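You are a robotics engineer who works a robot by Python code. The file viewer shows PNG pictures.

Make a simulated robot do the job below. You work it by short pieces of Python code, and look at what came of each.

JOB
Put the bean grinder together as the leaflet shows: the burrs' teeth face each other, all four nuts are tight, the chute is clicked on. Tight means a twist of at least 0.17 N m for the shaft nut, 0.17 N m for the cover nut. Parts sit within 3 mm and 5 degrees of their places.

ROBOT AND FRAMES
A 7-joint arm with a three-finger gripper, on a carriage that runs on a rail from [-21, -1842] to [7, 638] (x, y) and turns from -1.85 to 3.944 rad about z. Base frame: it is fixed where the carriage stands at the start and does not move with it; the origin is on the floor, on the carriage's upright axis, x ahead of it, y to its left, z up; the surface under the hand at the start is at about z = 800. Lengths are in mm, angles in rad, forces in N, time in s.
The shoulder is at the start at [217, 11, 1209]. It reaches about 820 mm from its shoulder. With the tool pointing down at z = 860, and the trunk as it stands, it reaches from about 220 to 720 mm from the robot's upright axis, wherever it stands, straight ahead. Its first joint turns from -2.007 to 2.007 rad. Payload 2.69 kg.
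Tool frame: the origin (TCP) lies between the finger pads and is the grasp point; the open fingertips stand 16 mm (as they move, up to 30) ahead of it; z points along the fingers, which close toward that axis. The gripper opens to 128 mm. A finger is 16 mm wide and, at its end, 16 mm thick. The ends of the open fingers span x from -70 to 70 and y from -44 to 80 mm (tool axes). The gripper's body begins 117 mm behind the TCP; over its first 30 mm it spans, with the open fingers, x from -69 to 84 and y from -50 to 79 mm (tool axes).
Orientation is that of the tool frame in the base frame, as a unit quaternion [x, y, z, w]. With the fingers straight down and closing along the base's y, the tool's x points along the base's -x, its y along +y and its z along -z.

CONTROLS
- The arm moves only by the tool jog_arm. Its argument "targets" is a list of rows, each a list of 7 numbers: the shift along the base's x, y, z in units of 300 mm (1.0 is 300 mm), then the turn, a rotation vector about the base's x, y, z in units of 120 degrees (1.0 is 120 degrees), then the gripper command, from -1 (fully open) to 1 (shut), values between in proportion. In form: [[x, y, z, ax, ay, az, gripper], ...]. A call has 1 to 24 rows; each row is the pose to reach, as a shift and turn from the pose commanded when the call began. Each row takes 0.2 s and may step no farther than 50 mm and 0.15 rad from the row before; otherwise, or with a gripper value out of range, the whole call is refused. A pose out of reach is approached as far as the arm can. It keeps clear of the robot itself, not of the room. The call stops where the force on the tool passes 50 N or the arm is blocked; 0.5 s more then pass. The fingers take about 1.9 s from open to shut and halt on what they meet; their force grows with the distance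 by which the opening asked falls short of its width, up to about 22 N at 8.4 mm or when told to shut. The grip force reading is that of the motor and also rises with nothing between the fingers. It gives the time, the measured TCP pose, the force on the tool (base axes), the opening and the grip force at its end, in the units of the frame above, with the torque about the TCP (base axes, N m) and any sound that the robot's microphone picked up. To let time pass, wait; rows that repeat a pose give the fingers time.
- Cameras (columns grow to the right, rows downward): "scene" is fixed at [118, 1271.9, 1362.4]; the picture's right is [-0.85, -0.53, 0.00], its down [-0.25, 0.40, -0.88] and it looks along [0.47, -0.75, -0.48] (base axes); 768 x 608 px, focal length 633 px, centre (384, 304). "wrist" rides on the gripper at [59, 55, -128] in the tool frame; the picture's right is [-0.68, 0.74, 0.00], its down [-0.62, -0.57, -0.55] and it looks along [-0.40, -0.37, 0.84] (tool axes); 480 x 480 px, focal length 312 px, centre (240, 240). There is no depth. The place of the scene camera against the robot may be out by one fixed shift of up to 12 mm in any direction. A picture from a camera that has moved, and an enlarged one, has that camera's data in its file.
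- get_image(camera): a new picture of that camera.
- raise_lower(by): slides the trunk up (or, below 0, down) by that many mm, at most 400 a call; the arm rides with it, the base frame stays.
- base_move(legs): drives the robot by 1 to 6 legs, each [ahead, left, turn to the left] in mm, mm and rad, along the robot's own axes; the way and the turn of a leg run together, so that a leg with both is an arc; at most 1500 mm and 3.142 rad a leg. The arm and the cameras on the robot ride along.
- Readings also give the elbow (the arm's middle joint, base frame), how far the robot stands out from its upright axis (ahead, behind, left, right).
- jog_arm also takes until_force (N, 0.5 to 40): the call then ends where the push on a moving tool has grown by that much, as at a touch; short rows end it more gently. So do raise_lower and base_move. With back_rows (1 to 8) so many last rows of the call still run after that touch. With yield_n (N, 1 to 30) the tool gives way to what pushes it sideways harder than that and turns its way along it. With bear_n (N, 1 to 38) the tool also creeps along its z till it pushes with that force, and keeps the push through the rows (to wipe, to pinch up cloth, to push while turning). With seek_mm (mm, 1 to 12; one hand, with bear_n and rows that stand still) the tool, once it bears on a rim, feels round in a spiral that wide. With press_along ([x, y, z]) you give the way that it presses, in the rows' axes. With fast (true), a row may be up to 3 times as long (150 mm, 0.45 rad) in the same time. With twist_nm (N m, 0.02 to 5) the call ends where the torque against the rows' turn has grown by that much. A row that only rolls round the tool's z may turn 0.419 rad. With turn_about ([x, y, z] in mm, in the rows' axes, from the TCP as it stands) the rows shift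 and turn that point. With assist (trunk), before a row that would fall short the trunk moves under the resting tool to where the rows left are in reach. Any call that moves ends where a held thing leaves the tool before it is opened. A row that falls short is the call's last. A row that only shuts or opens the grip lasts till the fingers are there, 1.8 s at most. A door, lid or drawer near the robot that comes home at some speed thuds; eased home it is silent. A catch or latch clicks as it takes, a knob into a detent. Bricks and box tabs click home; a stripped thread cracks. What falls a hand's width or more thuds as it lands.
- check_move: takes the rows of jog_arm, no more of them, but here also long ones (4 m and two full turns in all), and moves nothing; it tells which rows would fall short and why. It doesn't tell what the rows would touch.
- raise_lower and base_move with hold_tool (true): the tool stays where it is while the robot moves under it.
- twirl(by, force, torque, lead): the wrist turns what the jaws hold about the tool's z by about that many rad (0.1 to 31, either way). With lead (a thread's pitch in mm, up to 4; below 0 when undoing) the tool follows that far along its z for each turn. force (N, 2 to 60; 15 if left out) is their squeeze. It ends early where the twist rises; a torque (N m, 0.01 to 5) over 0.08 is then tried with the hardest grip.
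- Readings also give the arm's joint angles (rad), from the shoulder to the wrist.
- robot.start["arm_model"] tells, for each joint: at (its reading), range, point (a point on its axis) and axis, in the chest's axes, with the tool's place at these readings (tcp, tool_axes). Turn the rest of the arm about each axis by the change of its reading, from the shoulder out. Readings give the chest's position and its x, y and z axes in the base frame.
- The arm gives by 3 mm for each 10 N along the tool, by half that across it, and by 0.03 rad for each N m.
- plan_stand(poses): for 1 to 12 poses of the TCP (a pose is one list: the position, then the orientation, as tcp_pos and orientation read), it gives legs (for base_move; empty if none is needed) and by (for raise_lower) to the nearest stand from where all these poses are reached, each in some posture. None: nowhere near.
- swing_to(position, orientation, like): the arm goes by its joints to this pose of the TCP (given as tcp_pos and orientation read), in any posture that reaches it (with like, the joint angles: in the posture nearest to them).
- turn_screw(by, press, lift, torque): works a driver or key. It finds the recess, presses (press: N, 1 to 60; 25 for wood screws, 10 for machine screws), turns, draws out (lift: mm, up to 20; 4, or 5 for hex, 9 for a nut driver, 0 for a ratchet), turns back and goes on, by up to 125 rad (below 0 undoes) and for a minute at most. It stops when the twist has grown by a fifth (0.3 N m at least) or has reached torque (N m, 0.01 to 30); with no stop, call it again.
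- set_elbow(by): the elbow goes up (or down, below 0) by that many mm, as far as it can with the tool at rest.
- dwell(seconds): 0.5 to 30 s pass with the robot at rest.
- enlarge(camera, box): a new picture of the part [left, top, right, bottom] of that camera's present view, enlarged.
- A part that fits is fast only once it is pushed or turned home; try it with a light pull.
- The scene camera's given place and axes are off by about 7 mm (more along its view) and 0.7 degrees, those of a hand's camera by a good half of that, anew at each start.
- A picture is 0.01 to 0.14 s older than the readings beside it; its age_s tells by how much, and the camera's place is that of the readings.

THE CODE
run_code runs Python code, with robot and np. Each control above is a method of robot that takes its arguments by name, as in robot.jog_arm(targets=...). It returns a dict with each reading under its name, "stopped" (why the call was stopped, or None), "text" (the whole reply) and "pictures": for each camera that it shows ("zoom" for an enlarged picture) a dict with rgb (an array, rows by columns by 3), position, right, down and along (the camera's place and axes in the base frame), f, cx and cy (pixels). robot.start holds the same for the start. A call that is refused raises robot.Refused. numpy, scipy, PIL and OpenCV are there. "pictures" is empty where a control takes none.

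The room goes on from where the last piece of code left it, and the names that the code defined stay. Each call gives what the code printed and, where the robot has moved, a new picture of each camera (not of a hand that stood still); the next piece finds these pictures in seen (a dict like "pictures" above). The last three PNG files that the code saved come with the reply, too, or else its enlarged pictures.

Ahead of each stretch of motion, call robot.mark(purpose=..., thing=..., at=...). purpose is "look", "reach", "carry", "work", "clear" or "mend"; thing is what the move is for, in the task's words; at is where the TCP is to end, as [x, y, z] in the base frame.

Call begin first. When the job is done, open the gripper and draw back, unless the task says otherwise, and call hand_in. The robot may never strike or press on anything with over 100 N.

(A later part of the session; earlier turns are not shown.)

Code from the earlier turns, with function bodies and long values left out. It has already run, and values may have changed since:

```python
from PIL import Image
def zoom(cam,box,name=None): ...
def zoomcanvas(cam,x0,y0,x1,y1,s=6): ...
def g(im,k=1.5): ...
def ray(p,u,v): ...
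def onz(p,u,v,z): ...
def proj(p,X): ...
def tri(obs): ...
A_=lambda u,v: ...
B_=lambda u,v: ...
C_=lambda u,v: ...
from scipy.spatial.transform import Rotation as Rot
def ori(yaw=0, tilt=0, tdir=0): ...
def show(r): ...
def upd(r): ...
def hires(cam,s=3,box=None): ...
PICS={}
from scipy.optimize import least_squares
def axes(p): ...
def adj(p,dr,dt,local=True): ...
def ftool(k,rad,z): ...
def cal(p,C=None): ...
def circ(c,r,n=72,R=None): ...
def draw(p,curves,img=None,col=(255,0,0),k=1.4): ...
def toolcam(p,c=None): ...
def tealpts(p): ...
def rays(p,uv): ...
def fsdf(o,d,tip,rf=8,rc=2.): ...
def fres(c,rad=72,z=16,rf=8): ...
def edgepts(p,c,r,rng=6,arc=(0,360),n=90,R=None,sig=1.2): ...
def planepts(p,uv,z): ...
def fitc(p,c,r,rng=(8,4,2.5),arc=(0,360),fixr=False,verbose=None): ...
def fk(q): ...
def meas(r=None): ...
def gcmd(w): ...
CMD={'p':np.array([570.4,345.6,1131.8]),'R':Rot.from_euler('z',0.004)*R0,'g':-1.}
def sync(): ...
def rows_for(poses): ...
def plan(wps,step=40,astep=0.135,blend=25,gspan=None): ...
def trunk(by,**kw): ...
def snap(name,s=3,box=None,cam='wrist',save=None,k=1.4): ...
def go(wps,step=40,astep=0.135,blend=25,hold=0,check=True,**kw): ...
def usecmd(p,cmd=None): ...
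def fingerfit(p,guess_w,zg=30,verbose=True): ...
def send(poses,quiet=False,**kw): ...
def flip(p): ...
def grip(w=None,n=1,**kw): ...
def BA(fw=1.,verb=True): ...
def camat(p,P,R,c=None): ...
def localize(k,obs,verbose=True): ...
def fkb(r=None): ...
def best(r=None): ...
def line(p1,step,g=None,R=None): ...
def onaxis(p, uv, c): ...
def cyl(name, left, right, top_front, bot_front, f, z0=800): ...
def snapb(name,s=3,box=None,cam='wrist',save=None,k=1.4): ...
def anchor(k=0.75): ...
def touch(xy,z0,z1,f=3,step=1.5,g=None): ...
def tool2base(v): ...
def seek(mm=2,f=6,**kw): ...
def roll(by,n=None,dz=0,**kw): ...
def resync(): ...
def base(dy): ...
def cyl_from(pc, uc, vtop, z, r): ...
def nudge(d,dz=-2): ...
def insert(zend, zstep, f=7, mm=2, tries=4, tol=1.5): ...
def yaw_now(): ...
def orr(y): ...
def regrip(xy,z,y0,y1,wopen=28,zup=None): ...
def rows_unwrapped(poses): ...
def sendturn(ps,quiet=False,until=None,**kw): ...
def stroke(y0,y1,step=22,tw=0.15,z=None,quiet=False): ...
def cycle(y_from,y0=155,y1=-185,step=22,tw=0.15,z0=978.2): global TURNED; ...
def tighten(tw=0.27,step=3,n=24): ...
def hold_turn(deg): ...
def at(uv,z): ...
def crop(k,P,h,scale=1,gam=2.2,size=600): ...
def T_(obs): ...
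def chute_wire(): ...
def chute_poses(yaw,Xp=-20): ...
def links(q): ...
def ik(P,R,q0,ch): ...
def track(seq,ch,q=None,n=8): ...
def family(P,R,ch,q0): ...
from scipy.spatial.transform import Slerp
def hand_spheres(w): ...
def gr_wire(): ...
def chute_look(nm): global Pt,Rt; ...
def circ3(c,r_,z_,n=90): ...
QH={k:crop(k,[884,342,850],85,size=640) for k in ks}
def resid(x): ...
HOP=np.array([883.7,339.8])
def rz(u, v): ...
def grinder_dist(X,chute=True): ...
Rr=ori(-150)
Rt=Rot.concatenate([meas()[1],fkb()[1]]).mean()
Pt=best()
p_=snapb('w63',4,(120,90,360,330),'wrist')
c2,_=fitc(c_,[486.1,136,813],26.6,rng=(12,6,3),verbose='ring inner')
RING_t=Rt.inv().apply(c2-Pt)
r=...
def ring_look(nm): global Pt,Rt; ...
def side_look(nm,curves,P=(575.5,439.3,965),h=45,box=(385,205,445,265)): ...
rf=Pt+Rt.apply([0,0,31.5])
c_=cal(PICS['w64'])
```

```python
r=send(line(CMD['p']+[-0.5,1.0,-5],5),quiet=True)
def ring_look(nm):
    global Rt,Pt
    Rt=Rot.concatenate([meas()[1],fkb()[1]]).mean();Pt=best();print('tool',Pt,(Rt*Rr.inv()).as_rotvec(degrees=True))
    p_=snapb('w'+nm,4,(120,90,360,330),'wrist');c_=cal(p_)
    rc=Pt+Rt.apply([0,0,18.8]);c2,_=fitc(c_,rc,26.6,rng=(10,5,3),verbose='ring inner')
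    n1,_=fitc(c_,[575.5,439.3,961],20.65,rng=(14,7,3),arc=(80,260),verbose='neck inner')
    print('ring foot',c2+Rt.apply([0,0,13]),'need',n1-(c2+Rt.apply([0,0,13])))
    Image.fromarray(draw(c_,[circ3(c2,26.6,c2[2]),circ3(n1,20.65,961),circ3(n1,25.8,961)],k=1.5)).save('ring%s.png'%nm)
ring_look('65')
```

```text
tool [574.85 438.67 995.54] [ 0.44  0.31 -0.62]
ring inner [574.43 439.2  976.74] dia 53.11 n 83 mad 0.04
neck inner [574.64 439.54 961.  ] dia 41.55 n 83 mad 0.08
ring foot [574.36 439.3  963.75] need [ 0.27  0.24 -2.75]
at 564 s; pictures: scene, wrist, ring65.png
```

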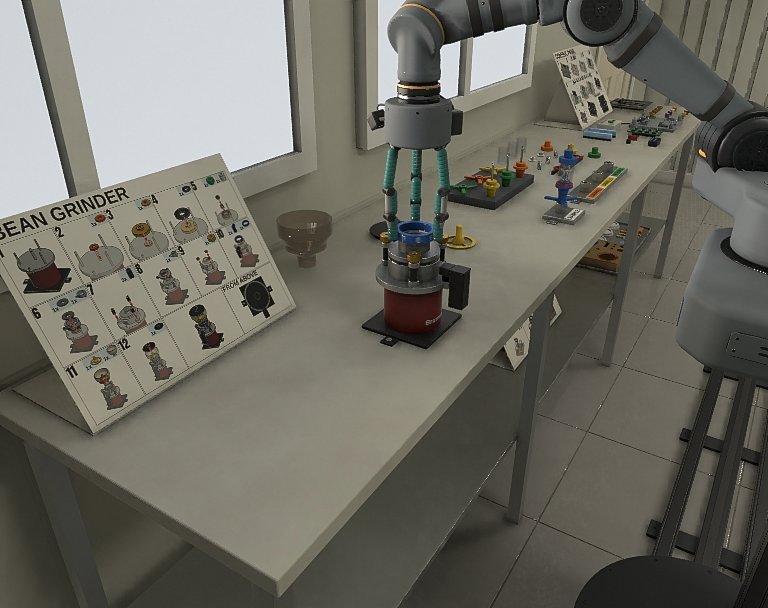

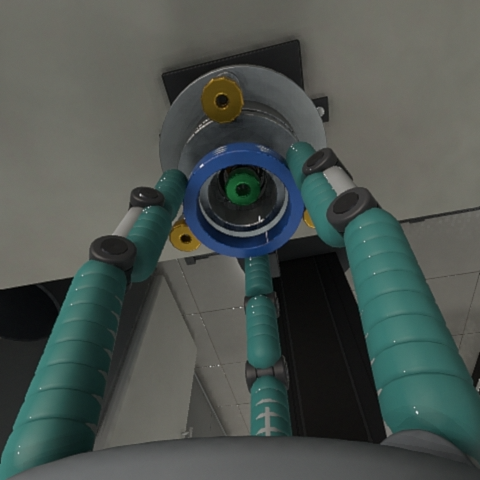

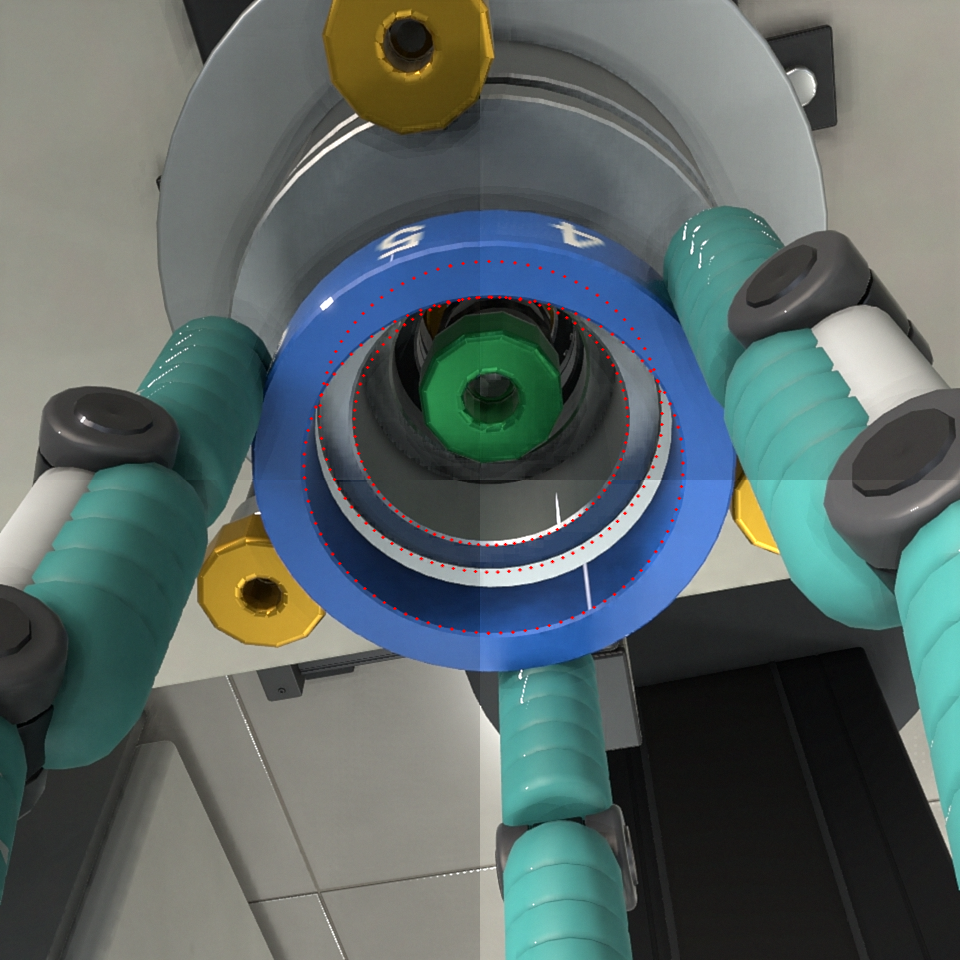

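```python
z0=CMD['p'][2]
r=touch(CMD['p'][:2]+[0.25,0.1],z0-2.5,969,f=6,step=2.5)
print('ring foot z',best()[2]-32)
A=side_look('66',[circ3((575.5,439.3),34,941.7),circ3((575.5,439.3),34,954.7)],P=(575.5,439.3,950))
```

```text
t 566.6 tcp [575.1, 443.1, 973.1] q [0.967, 0.253, -0.001, -0.005] F [0.1, -2.7, 6.1] T [-0.11, -0.01, -0.02] w 67.1 gf 21.9 stop None
    joint angles: [1.016, -1.431, 0.843, 1.052, -0.421, 1.482, 2.628] | joints allow a turn about the tool's z of: [0.349, -5.585] | best [575.52 440.44 973.48] cmd [575.25 440.1  970.  ]
ring foot z 941.4761604251028
at 567 s; pictures: scene, wrist, side66.png
```

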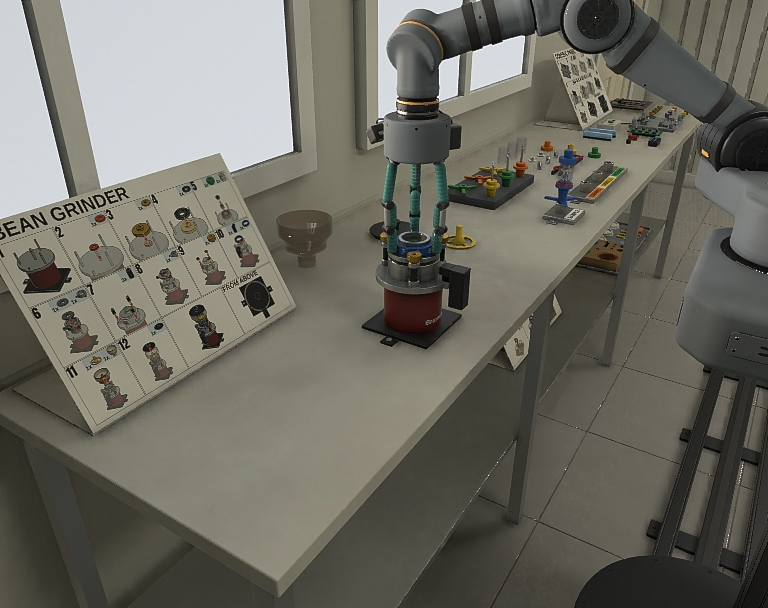

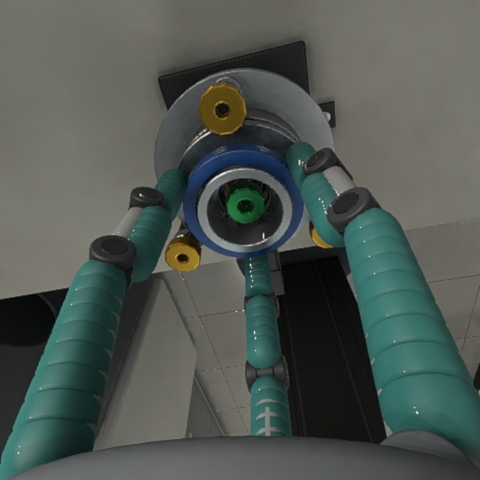

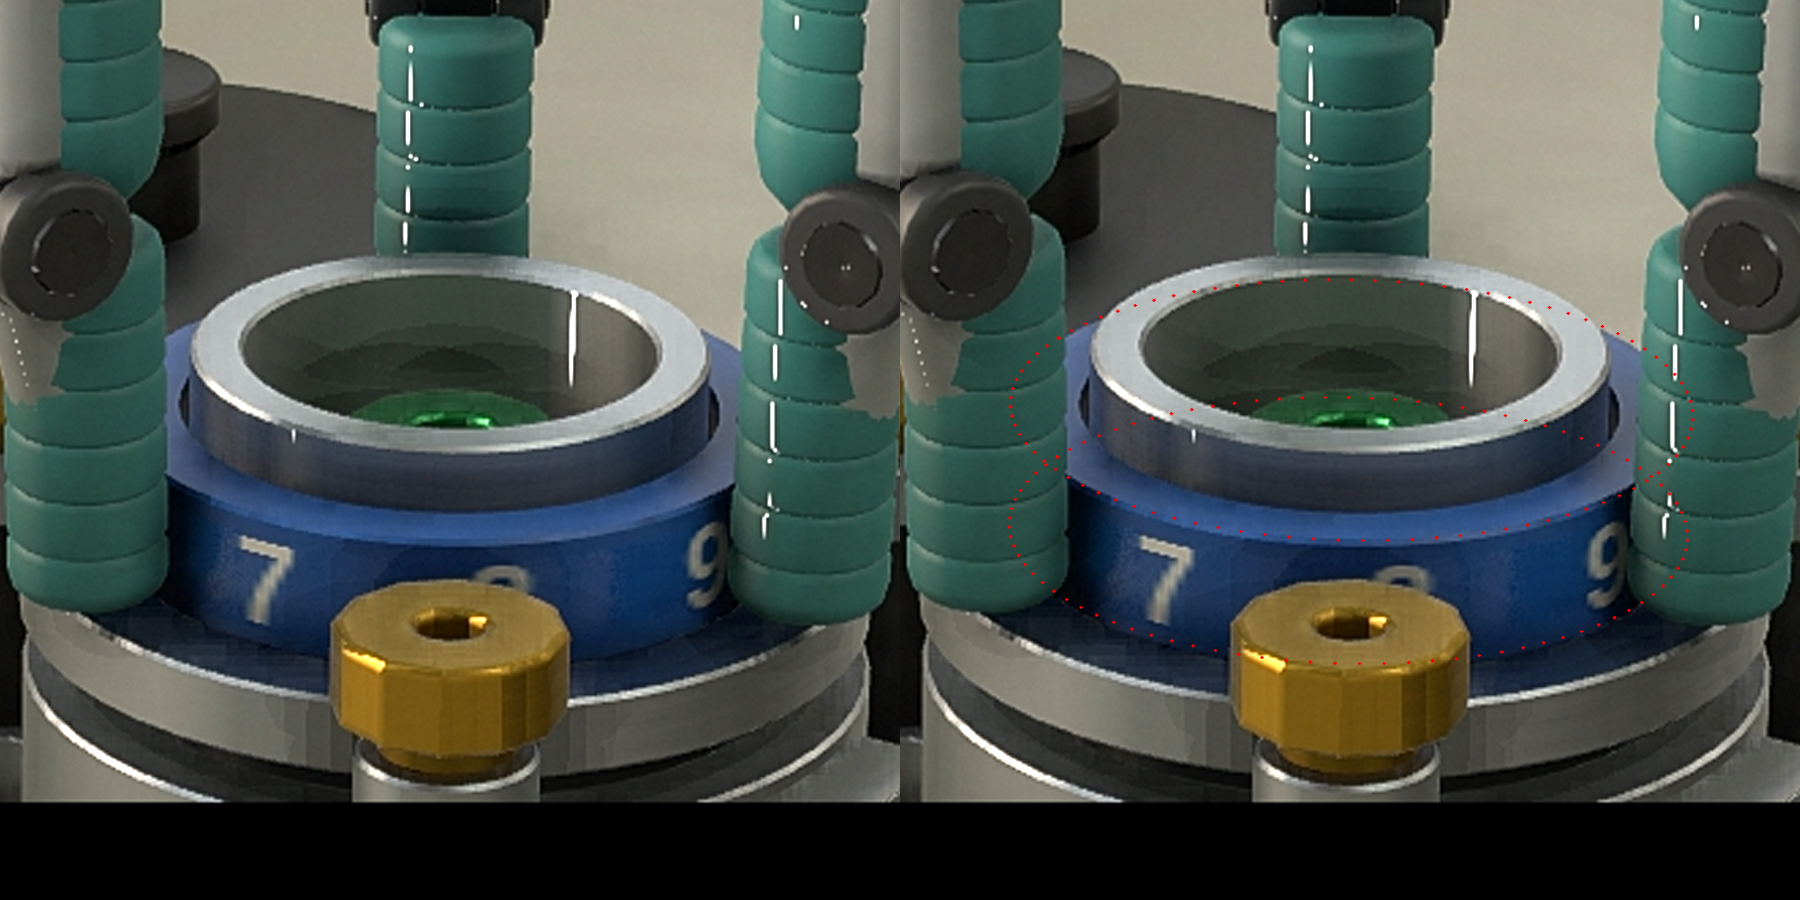

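```python
print('wall',planepts(QH['shop'],np.array([(60,413),(100,393),(535,175),(620,128)],float),800.))
q_=QH['hop1'];print(planepts(q_,np.array([(225,612),(300,638)],float),800.))
PROF=np.array([(20,0),(20,23),(38,39),(43,39),(43,50),(56,70),(56,99)],float)
def prof_dist(X):
    r_=np.hypot(X[:,0],X[:,1]);P=np.c_[r_,X[:,2]];best_=np.full(len(X),1e9)
    for a_,b_ in zip(PROF[:-1],PROF[1:]):
        t=np.clip((P-a_)@(b_-a_)/((b_-a_)@(b_-a_)),0,1);best_=np.minimum(best_,np.linalg.norm(P-a_-t[:,None]*(b_-a_),axis=1))
    inside=(P[:,1]<99)&(r_<np.interp(P[:,1],PROF[:,1]+np.arange(len(PROF))*1e-6,PROF[:,0]))
    return np.where(inside,-best_,best_)
def tipz(w):return np.interp(w,[14,24,35,53,70,81,86,103,128],[28.3,29.4,30,30,28.6,27.4,26.3,23.3,16])
def gaps(P,R,w):
    out=[]
    for a_ in (90,210,330):
        u=np.array([np.cos(np.radians(a_)),np.sin(np.radians(a_)),0]);s_=np.arange(3,36,.25)
        X=P+R.apply(u*(w/2+8)+np.c_[0*s_,0*s_,tipz(w)-s_]);d_=prof_dist(X)-8;i=d_.argmin();out.append((d_[i],s_[i],np.degrees(np.arctan2(X[i,1],X[i,0])),X[i,2]))
    return np.array(out)
for t in (31,33,35):
    R_=ori(-92.5,t,-2.5)
    def f(x):
        G=gaps(x[:3],R_,x[3]);return np.r_[G[:,0],(G[:,1].min()-9)*.3]
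    s_=least_squares(f,[2,0,77,113.6],diff_step=None,x_scale=1,jac='3-point');
    from scipy.optimize import minimize
    s_=minimize(lambda x:(f(x)**2).sum(),s_.x,method='Nelder-Mead',options=dict(initial_simplex=s_.x+np.r_[np.zeros((1,4)),np.eye(4)*2],xatol=.02,fatol=1e-5))
    print(t,s_.x,'\n',gaps(s_.x[:3],R_,s_.x[3]),'open',gaps(s_.x[:3],R_,128)[:,0])
    PH=np.array([*HOP,800])+s_.x[:3]
    seq=[(CMD['p']+[0,0,40],CMD['R'],0),(PH+R_.apply([0,0,-90]),R_,0),(PH,R_,0),(PH+[4,0,0],R_,0),(PH+[-10,0,40],R_,0)]
    print(robot.check_move(targets=[[float(x) for x in row] for row in rows_for(seq)])['text'])
    print(ik(PH,R_,np.array([0.05,0,1.3,.5,0,.8,1.57]),np.array([5,376,1129.])))
```

```text
wall [[980.84 340.29 800.  ]
 [980.58 323.5  800.  ]
 [977.63 118.58 800.  ]
 [979.3   69.82 800.  ]]
[[967.06 503.42 800.  ]
 [929.28 503.11 800.  ]]
31 [  1.39  -0.06  79.14 114.08] 
 [[  -0.      9.     -2.5   103.15]
 [  -0.     26.5  -120.38   67.91]
 [   0.     26.5   115.38   67.91]] open [6.96 6.96 6.96]
every row is in reach
(array([ 0.06, -0.02,  1.34,  0.56, -0.22,  0.82,  1.36]), np.float64(0.002361614197256179))
33 [  2.3   -0.1   77.38 113.61] 
 [[  -0.      9.     -2.5   103.28]
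 [   0.     29.75 -120.68   67.74]
 [  -0.     29.75  115.68   67.74]] open [7.19 7.19 7.18]
every row is in reach
(array([ 0.06, -0.02,  1.29,  0.71, -0.18,  0.66,  1.41]), np.float64(0.005674926455467391))
35 [  3.15  -0.14  75.9  113.07] 
 [[  -0.      9.     -2.5   103.61]
 [  -0.     32.75 -121.03   67.54]
 [  -0.     32.75  116.03   67.54]] open [7.47 7.45 7.45]
every row is in reach
(array([ 0.06, -0.02,  1.25,  0.82, -0.14,  0.53,  1.45]), np.float64(0.008907534190768824))
at 567 s; pictures: scene, wrist
```

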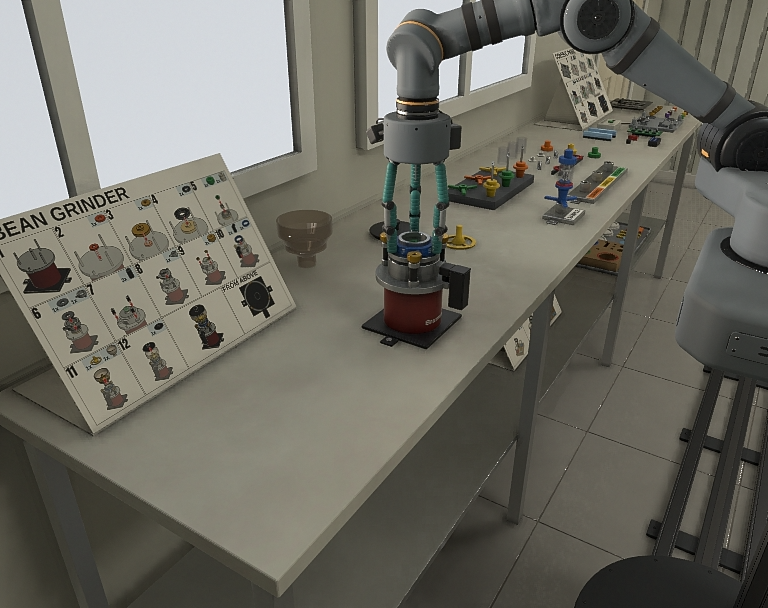

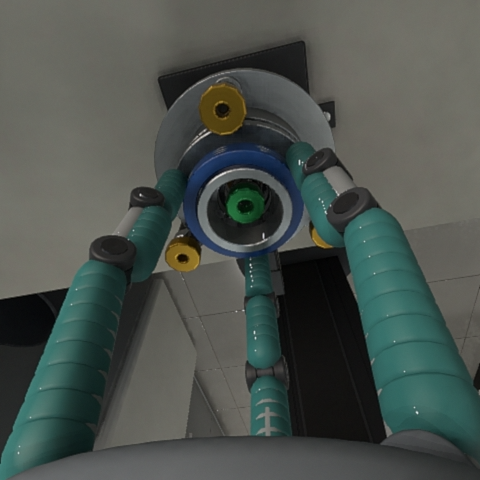

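```python
robot.mark(purpose='clear',thing='blue ring',at=[575.5,439.5,1012])
CMD['p']=np.array([575.4,439.8,973.0])
r=grip(80,quiet=True);print(r['grip_width'],r['wrist_force'])
RH=ori(-92.5,31,-2.5)
TH=np.array([1.39,-0.06,79.14])+RH.apply([0,0,3.0])
PH=np.array([*HOP,800])+TH
robot.mark(purpose='reach',thing='hopper',at=[float(x) for x in PH])
sl=Slerp([0,1],Rot.concatenate([Rr,RH]))
r=go([([575.5,439.6,992],Rr,gcmd(82)),([580,438,1018],sl(0.05),gcmd(92)),([740,375,1015],sl(0.7),-1.),(PH+RH.apply([0,0,-110]),RH,-1.),(PH+RH.apply([0,0,-72]),RH,-1.)],step=34,astep=0.125,blend=14)
Rt=Rot.concatenate([meas()[1],fkb()[1]]).mean();Pt=best();print((Rt*RH.inv()).as_rotvec(degrees=True))
p_=snapb('w67',3,None,'wrist');c_=cal(p_)
HW=lambda c,R_=Rot.identity(),n=90:[np.array(c)+R_.apply(circ3((0,0),r_,z_,n)) for r_,z_ in [(20,0),(17,0),(17,23),(43,50),(56,70),(56,99),(53,99)]]
Image.fromarray(draw(c_,HW([*HOP,800]),k=1.6)).save('hop67.png')
```

```text
79.9 [0.5, -0.4, 0.5]
t 570.9 tcp [848.9, 346.0, 937.3] q [0.699, 0.664, 0.182, 0.19] F [-0.5, 1.1, -1.1] T [0.01, 0.0, 0.0] w 128.0 gf 0.1 stop None
    joint angles: [0.611, -0.717, 1.218, 0.571, -0.372, 0.967, 1.543] | joints allow a turn about the tool's z of: [1.571, -4.538] | best [850.74 343.51 936.32] cmd [849.59 341.29 938.28]
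[ 0.17  0.44 -0.44]
at 571 s; pictures: scene, wrist, hop67.png
```

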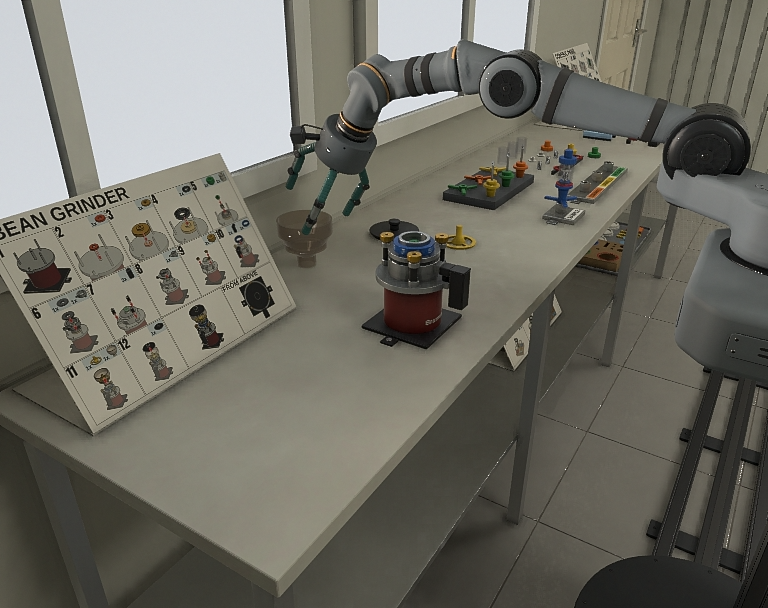

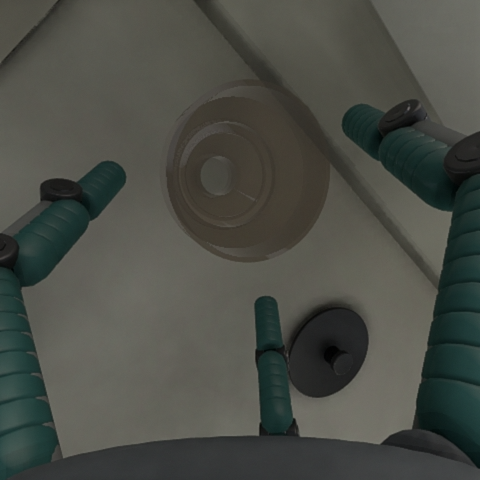

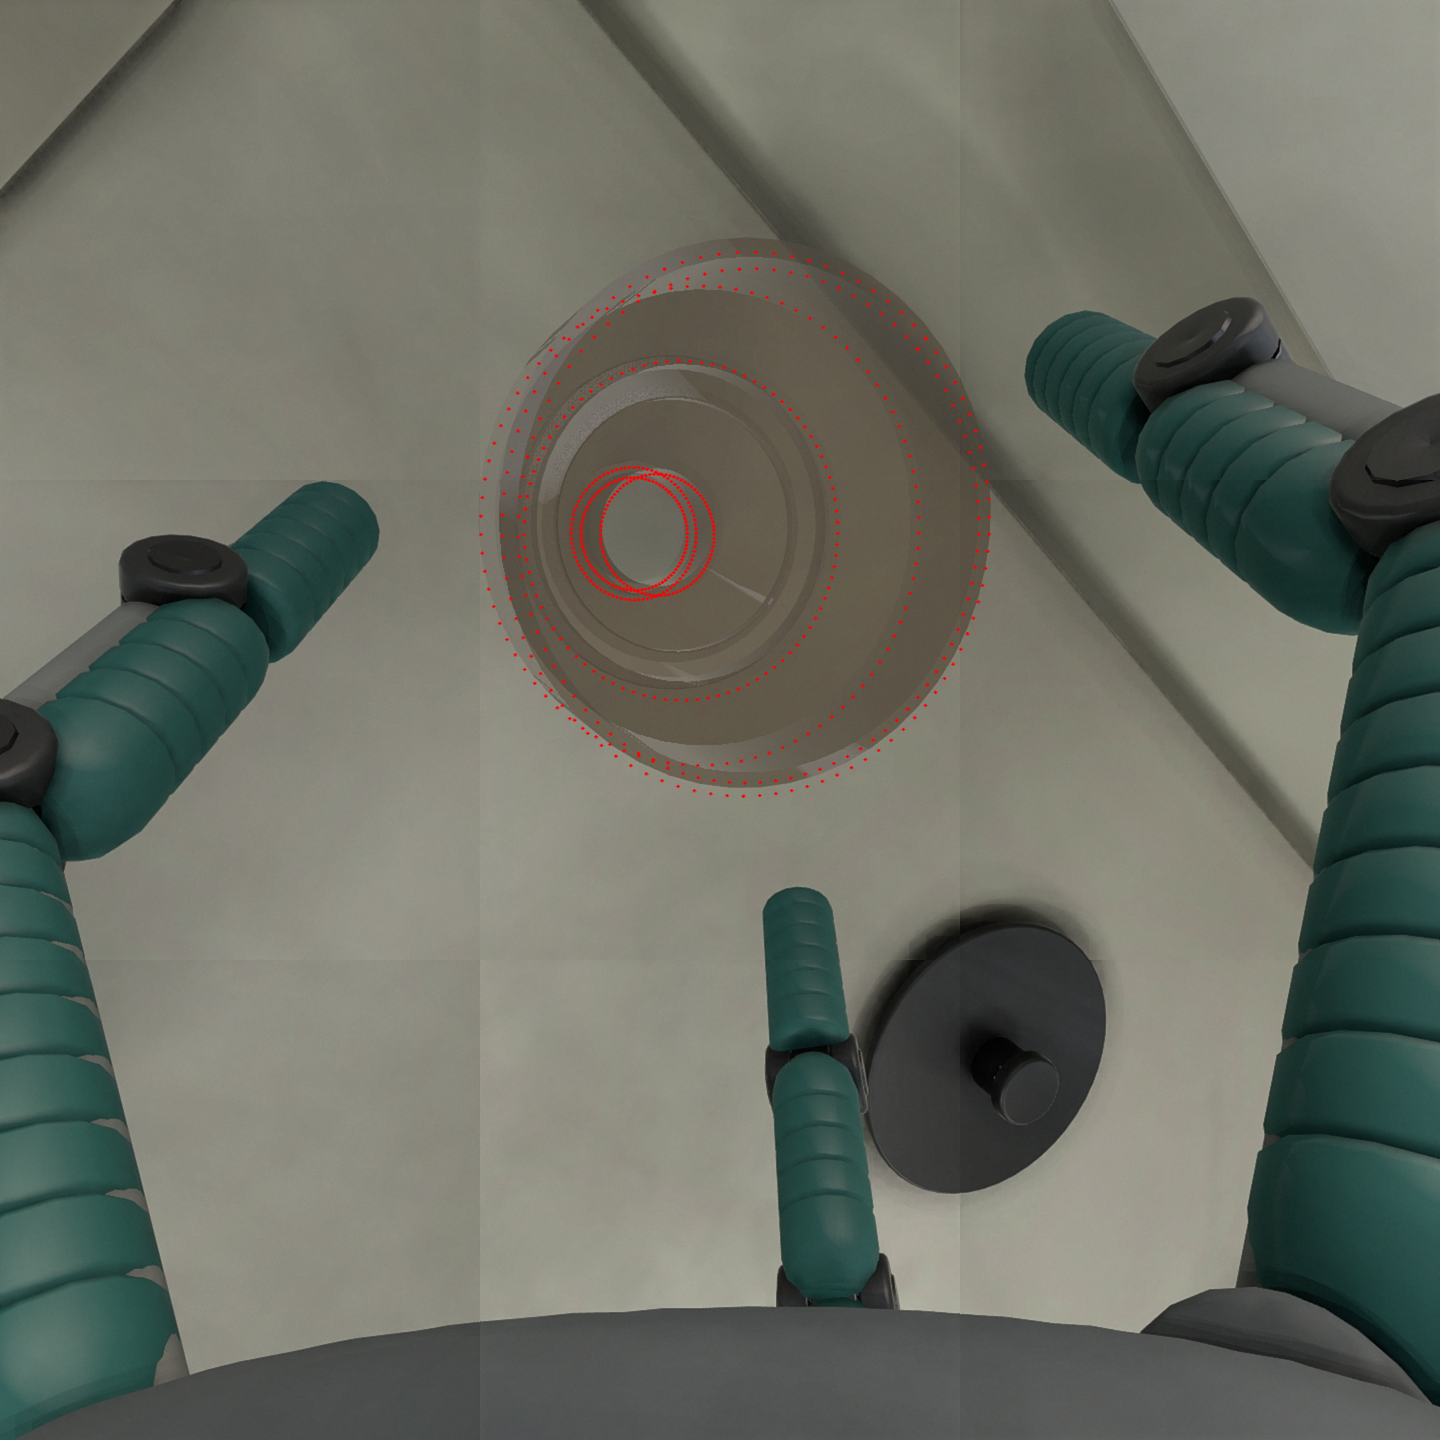

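```python
c_=cal(PICS['w67'])
uv=np.array([(479,510),(990,505),(750,237),(742,787),(560,332),(905,316),(915,700),(570,708),(640,262),(860,277),(850,757),(640,764)],float)
for z_ in (897,899,901):
    P=planepts(c_,uv,z_);s_=least_squares(lambda x:np.hypot(P[:,0]-x[0],P[:,1]-x[1])-x[2],[884,342,56],loss='soft_l1');print(z_,s_.x,np.round(s_.fun,1))
for z_ in (897,899,901):
    fitc(c_,[885.5,341.5,z_],56.3,rng=(8,5,3),verbose='rim out')
fitc(c_,[885,341,800],17,rng=(6,4,3),arc=(-70,20),verbose='foot in',fixr=True)
fitc(c_,[885,341,823],17,rng=(6,4,3),arc=(110,200),verbose='stem top in',fixr=True)
snapb('s67',6,(270,110,390,280),'scene');A=crop('s67',[860,345,925],130,size=1000)
Image.fromarray(g(A['rgb'],1.5)).save('s67.png')
A=crop('w67',[885,341,860],75,size=1000)
Image.fromarray(draw(A,HW([885.5,341.5,800]),k=1.7)).save('w67.png')
```

```text
897 [884.92 341.8   56.54] [ 2.6  1.7  0.5  0.  -0.6 -0.8 -0.4 -0.7  0.2 -0.5  0.2 -0.1]
899 [884.34 342.5   55.93] [ 2.6  1.7  0.5  0.  -0.6 -0.8 -0.4 -0.7  0.2 -0.5  0.2 -0.1]
901 [883.76 343.2   55.32] [ 2.6  1.7  0.5  0.  -0.6 -0.8 -0.4 -0.7  0.2 -0.5  0.2 -0.1]
rim out [885.91 340.7  897.  ] dia 113.90 n 82 mad 0.06
rim out [885.32 341.41 899.  ] dia 112.67 n 82 mad 0.06
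rim out [884.73 342.13 901.  ] dia 111.43 n 82 mad 0.05
foot in [884.32 341.78 800.  ] dia 34.00 n 72 mad 0.07
stem top in [885.72 341.04 823.  ] dia 34.00 n 90 mad 0.07
at 571 s; pictures: s67.png, w67.png
```

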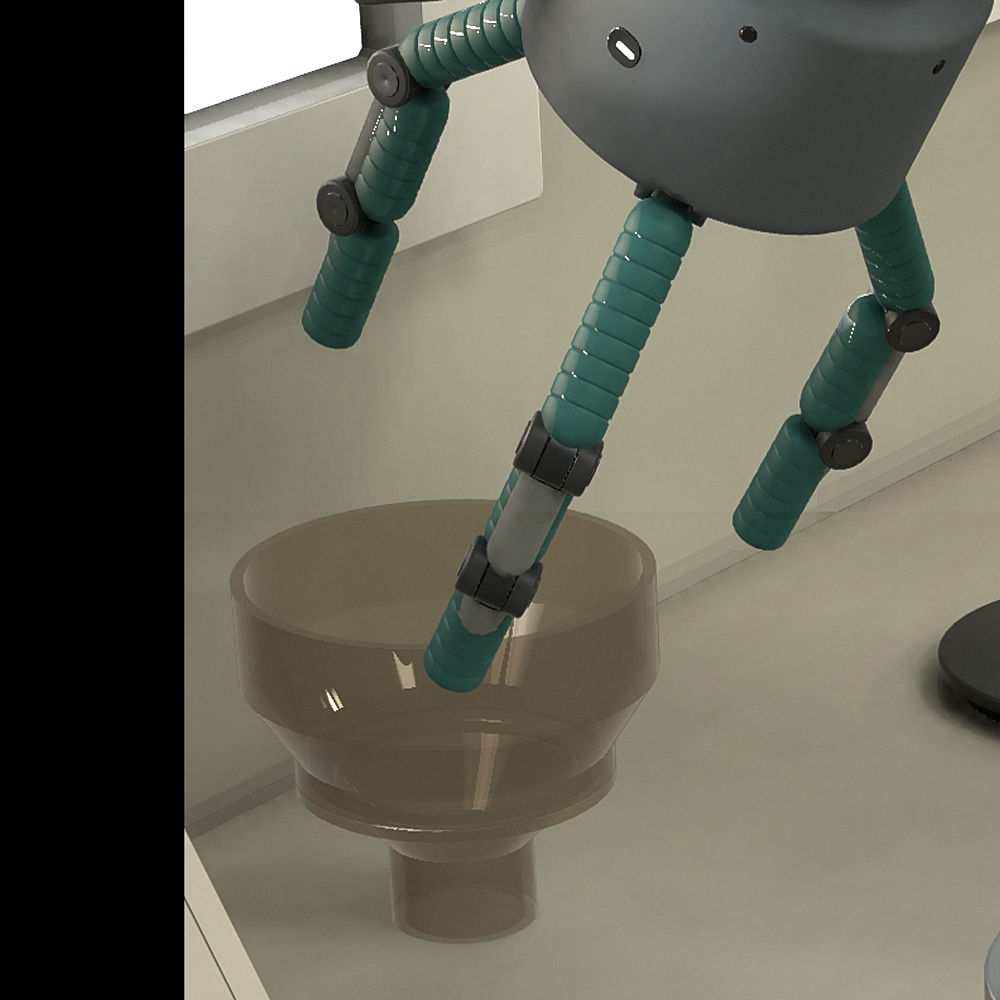

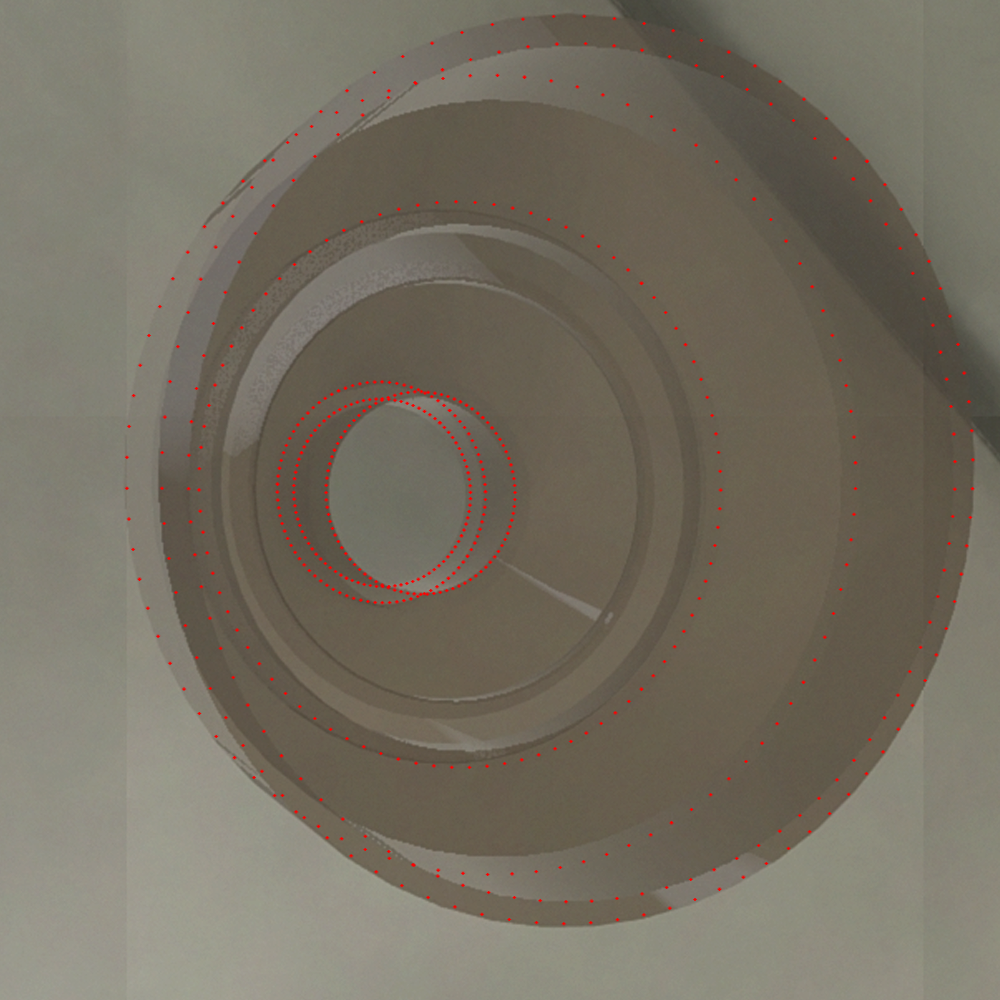

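```python
HOP=np.array([885.2,341.4]);PH=np.array([*HOP,800])+TH
tgt=PH-np.array([0.6,1.2,-1.5])
r=go([(tgt+RH.apply([0,0,-40]),RH,-1.),(tgt,RH,-1.)],step=14,blend=5)
Rt=Rot.concatenate([meas()[1],fkb()[1]]).mean();Pt=best();print((Rt*RH.inv()).as_rotvec(degrees=True),Pt-PH)
p_=snapb('w68',3,None,'wrist');c_=cal(p_)
h1,_=fitc(c_,[*HOP,899],56.3,rng=(14,7,3),verbose='rim out')
print(gaps(Pt-np.array([*h1[:2],800]),Rt,114))
Image.fromarray(draw(c_,HW([*h1[:2],800]),k=1.6)).save('hop68.png')
```

```text
t 572.6 tcp [886.7, 344.8, 877.0] q [0.7, 0.664, 0.183, 0.19] F [-0.6, 0.3, 0.0] T [0.03, 0.0, 0.03] w 128.0 gf 0.1 stop None
    joint angles: [0.159, -0.136, 1.447, 0.319, -0.286, 0.984, 1.367] | joints allow a turn about the tool's z of: [1.745, -4.363] | best [888.21 342.55 876.01] cmd [887.53 340.07 878.07]
[ 0.3   0.42 -0.51] [ 0.08  1.28 -0.56]
rim out [885.55 342.08 899.  ] dia 112.00 n 79 mad 0.04
[[  -0.63   12.75   -2.56  102.75]
 [  -0.27   30.25 -121.75   67.96]
 [   0.69   29.25  114.78   67.65]]
at 573 s; pictures: scene, wrist, hop68.png
```

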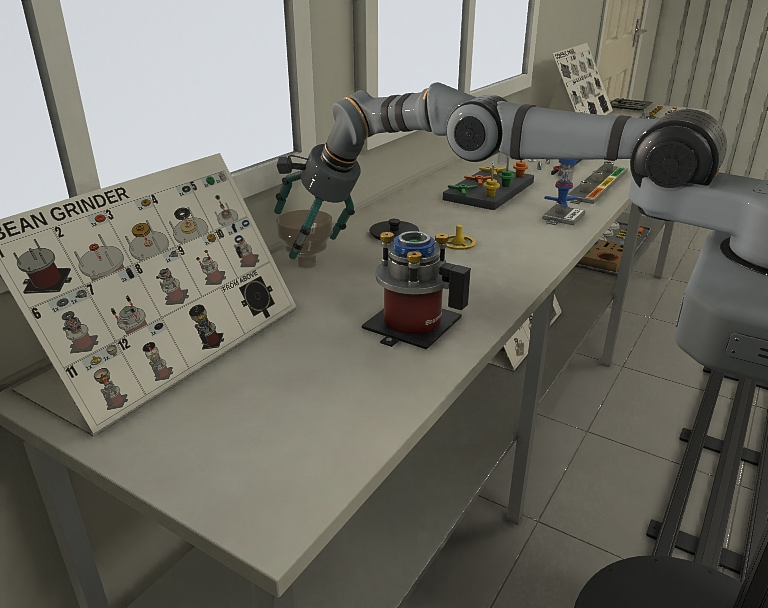

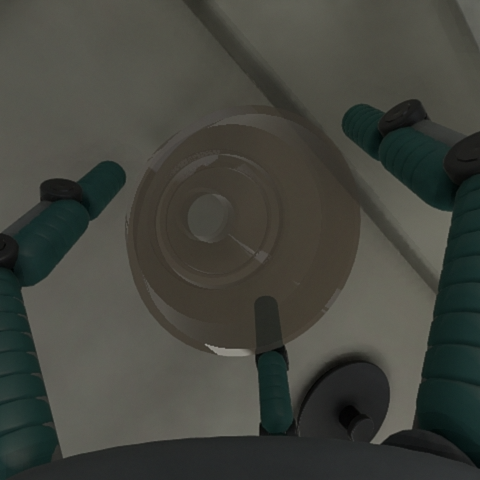

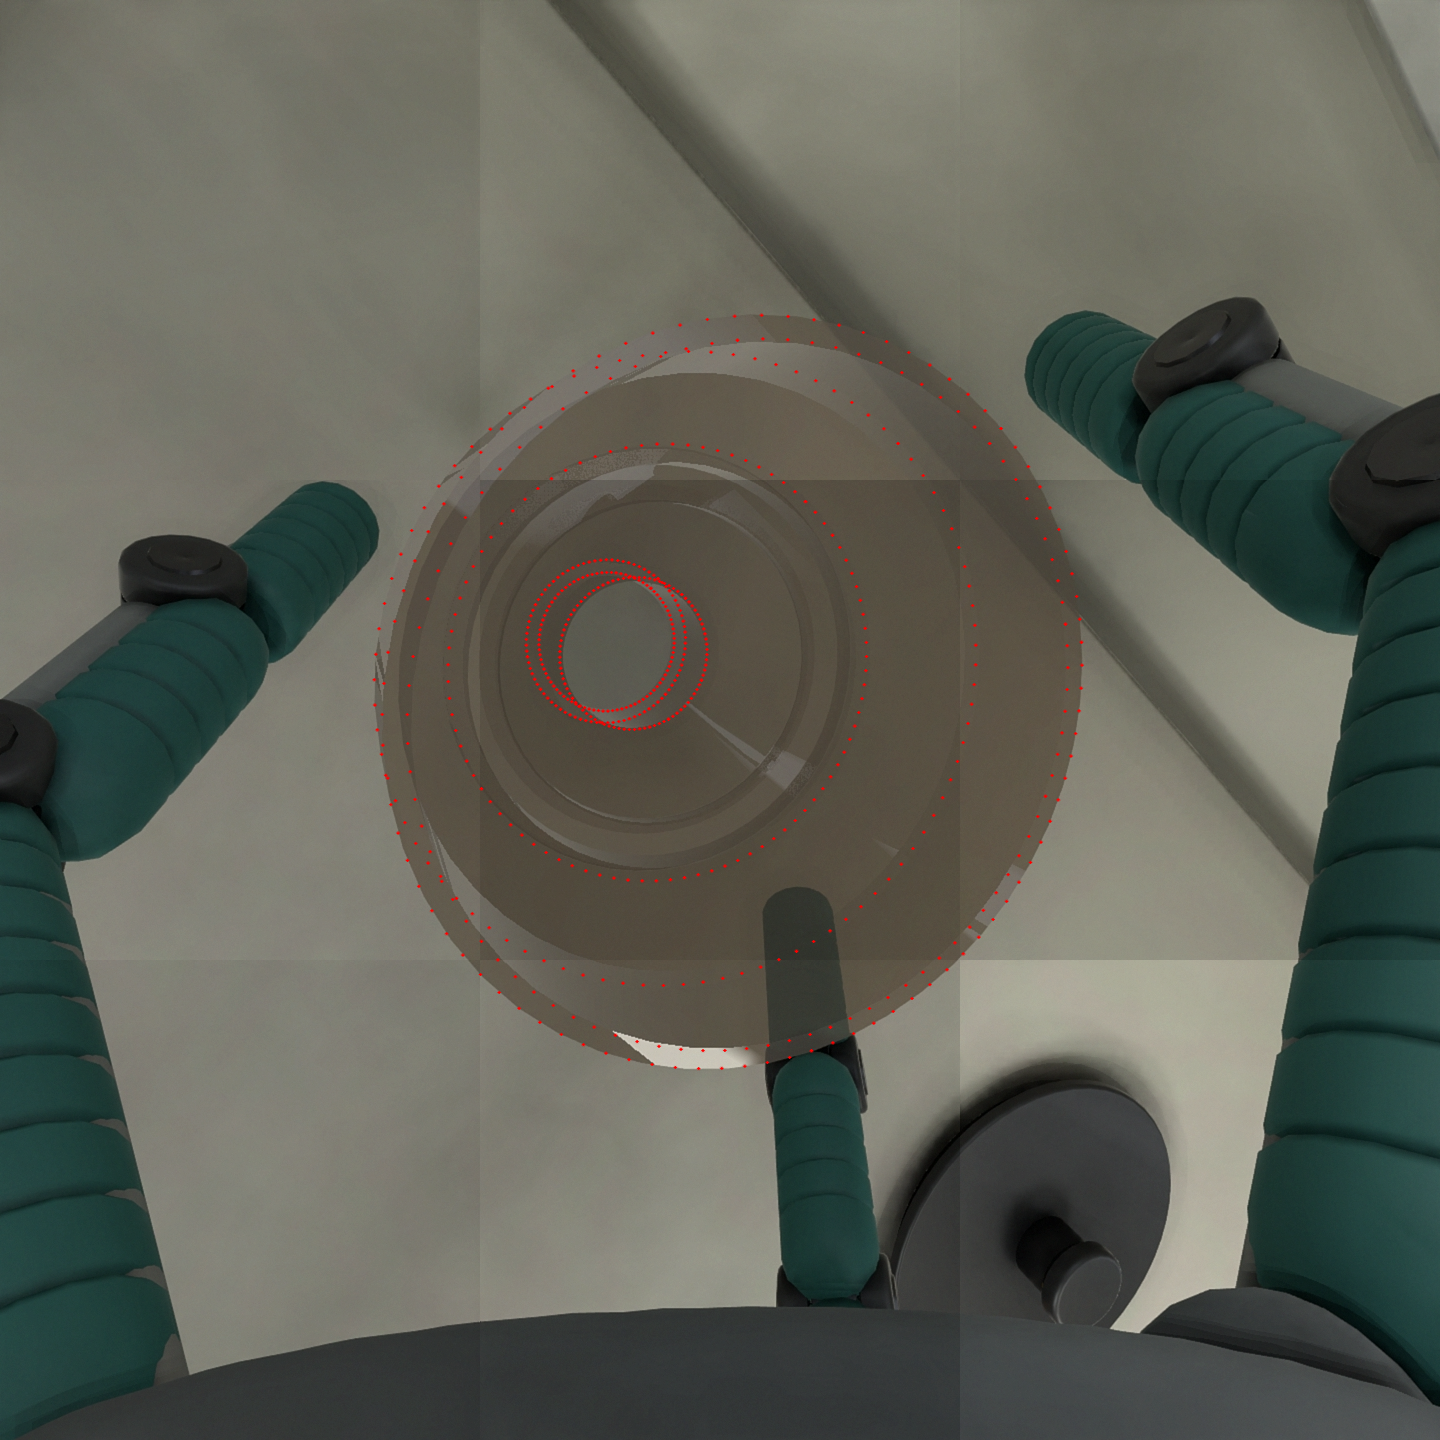

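```python
HP_t0=Rt.inv().apply(np.array([*h1[:2],800])-Pt);HR_t0=Rt.inv()
r=grip(None,quiet=True);print(best(),r['wrist_force'],r['wrist_torque'],r['grip_width'],r['grip_force'])
def hop_fit(p_,P0,R0,verbose=True):
    # pose of the hopper (foot centre, rotation) in the tool frame from rim and stem edges
    c_=toolcam(p_)
    x=np.zeros(5)
    def pose(x):return P0+x[:3],R0*Rot.from_rotvec([x[3]/100,x[4]/100,0])
    for rng in (10,5,3):
        P_,R_=pose(x);q_=dict(c_)
        q_['position']=R_.inv().apply(c_['position']-P_);q_['right'],q_['down'],q_['along']=R_.inv().apply(np.array([c_['right'],c_['down'],c_['along']]))
        E=[(edgepts(q_,np.array([0,0,z_],float),r_,rng,arc),r_,z_,w_) for r_,z_,arc,w_ in HEDGES]
        def f(x):
            P_,R_=pose(x);q2=dict(c_)
            q2['position']=R_.inv().apply(c_['position']-P_);q2['right'],q2['down'],q2['along']=R_.inv().apply(np.array([c_['right'],c_['down'],c_['along']]))
            out=[]
            for uv,r_,z_,w_ in E:
                P=planepts(q2,uv,z_);out+=list((np.hypot(P[:,0],P[:,1])-r_)*w_)
            return np.array(out)
        s_=least_squares(f,x,loss='cauchy',f_scale=.15);x=s_.x
    if verbose:print('hopper shift',x,'mad %.2f'%np.median(abs(s_.fun)))
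    return pose(x)
# calibrate the stem's edges on the picture before the grip
c_=cal(PICS['w68'])
for r0,z_,arc in ((16.3,0,(-75,25)),(16.5,23,(105,205)),(53,99,(0,360))):
    uv=edgepts(c_,np.array([*h1[:2],800.+z_]),r0,6,arc);P=planepts(c_,uv,800.+z_);d_=np.hypot(P[:,0]-h1[0],P[:,1]-h1[1]);print(r0,z_,np.percentile(d_,[10,30,50,70,90]))
p_=snapb('w69',3,None,'wrist');c_=toolcam(p_)
Image.fromarray(draw(c_,HW(HP_t0,HR_t0),k=1.6)).save('hop69.png')
```

```text
[888.77 342.96 876.25] [0.1, 0.0, -0.4] [-0.03, -0.11, -0.03] 113.7 21.7
16.3 0 [16.05 16.11 16.17 16.23 16.78]
16.5 23 [16.23 16.28 16.34 16.45 16.56]
53 99 [52.47 52.52 52.55 52.59 52.68]
at 574 s; pictures: scene, wrist, hop69.png
```

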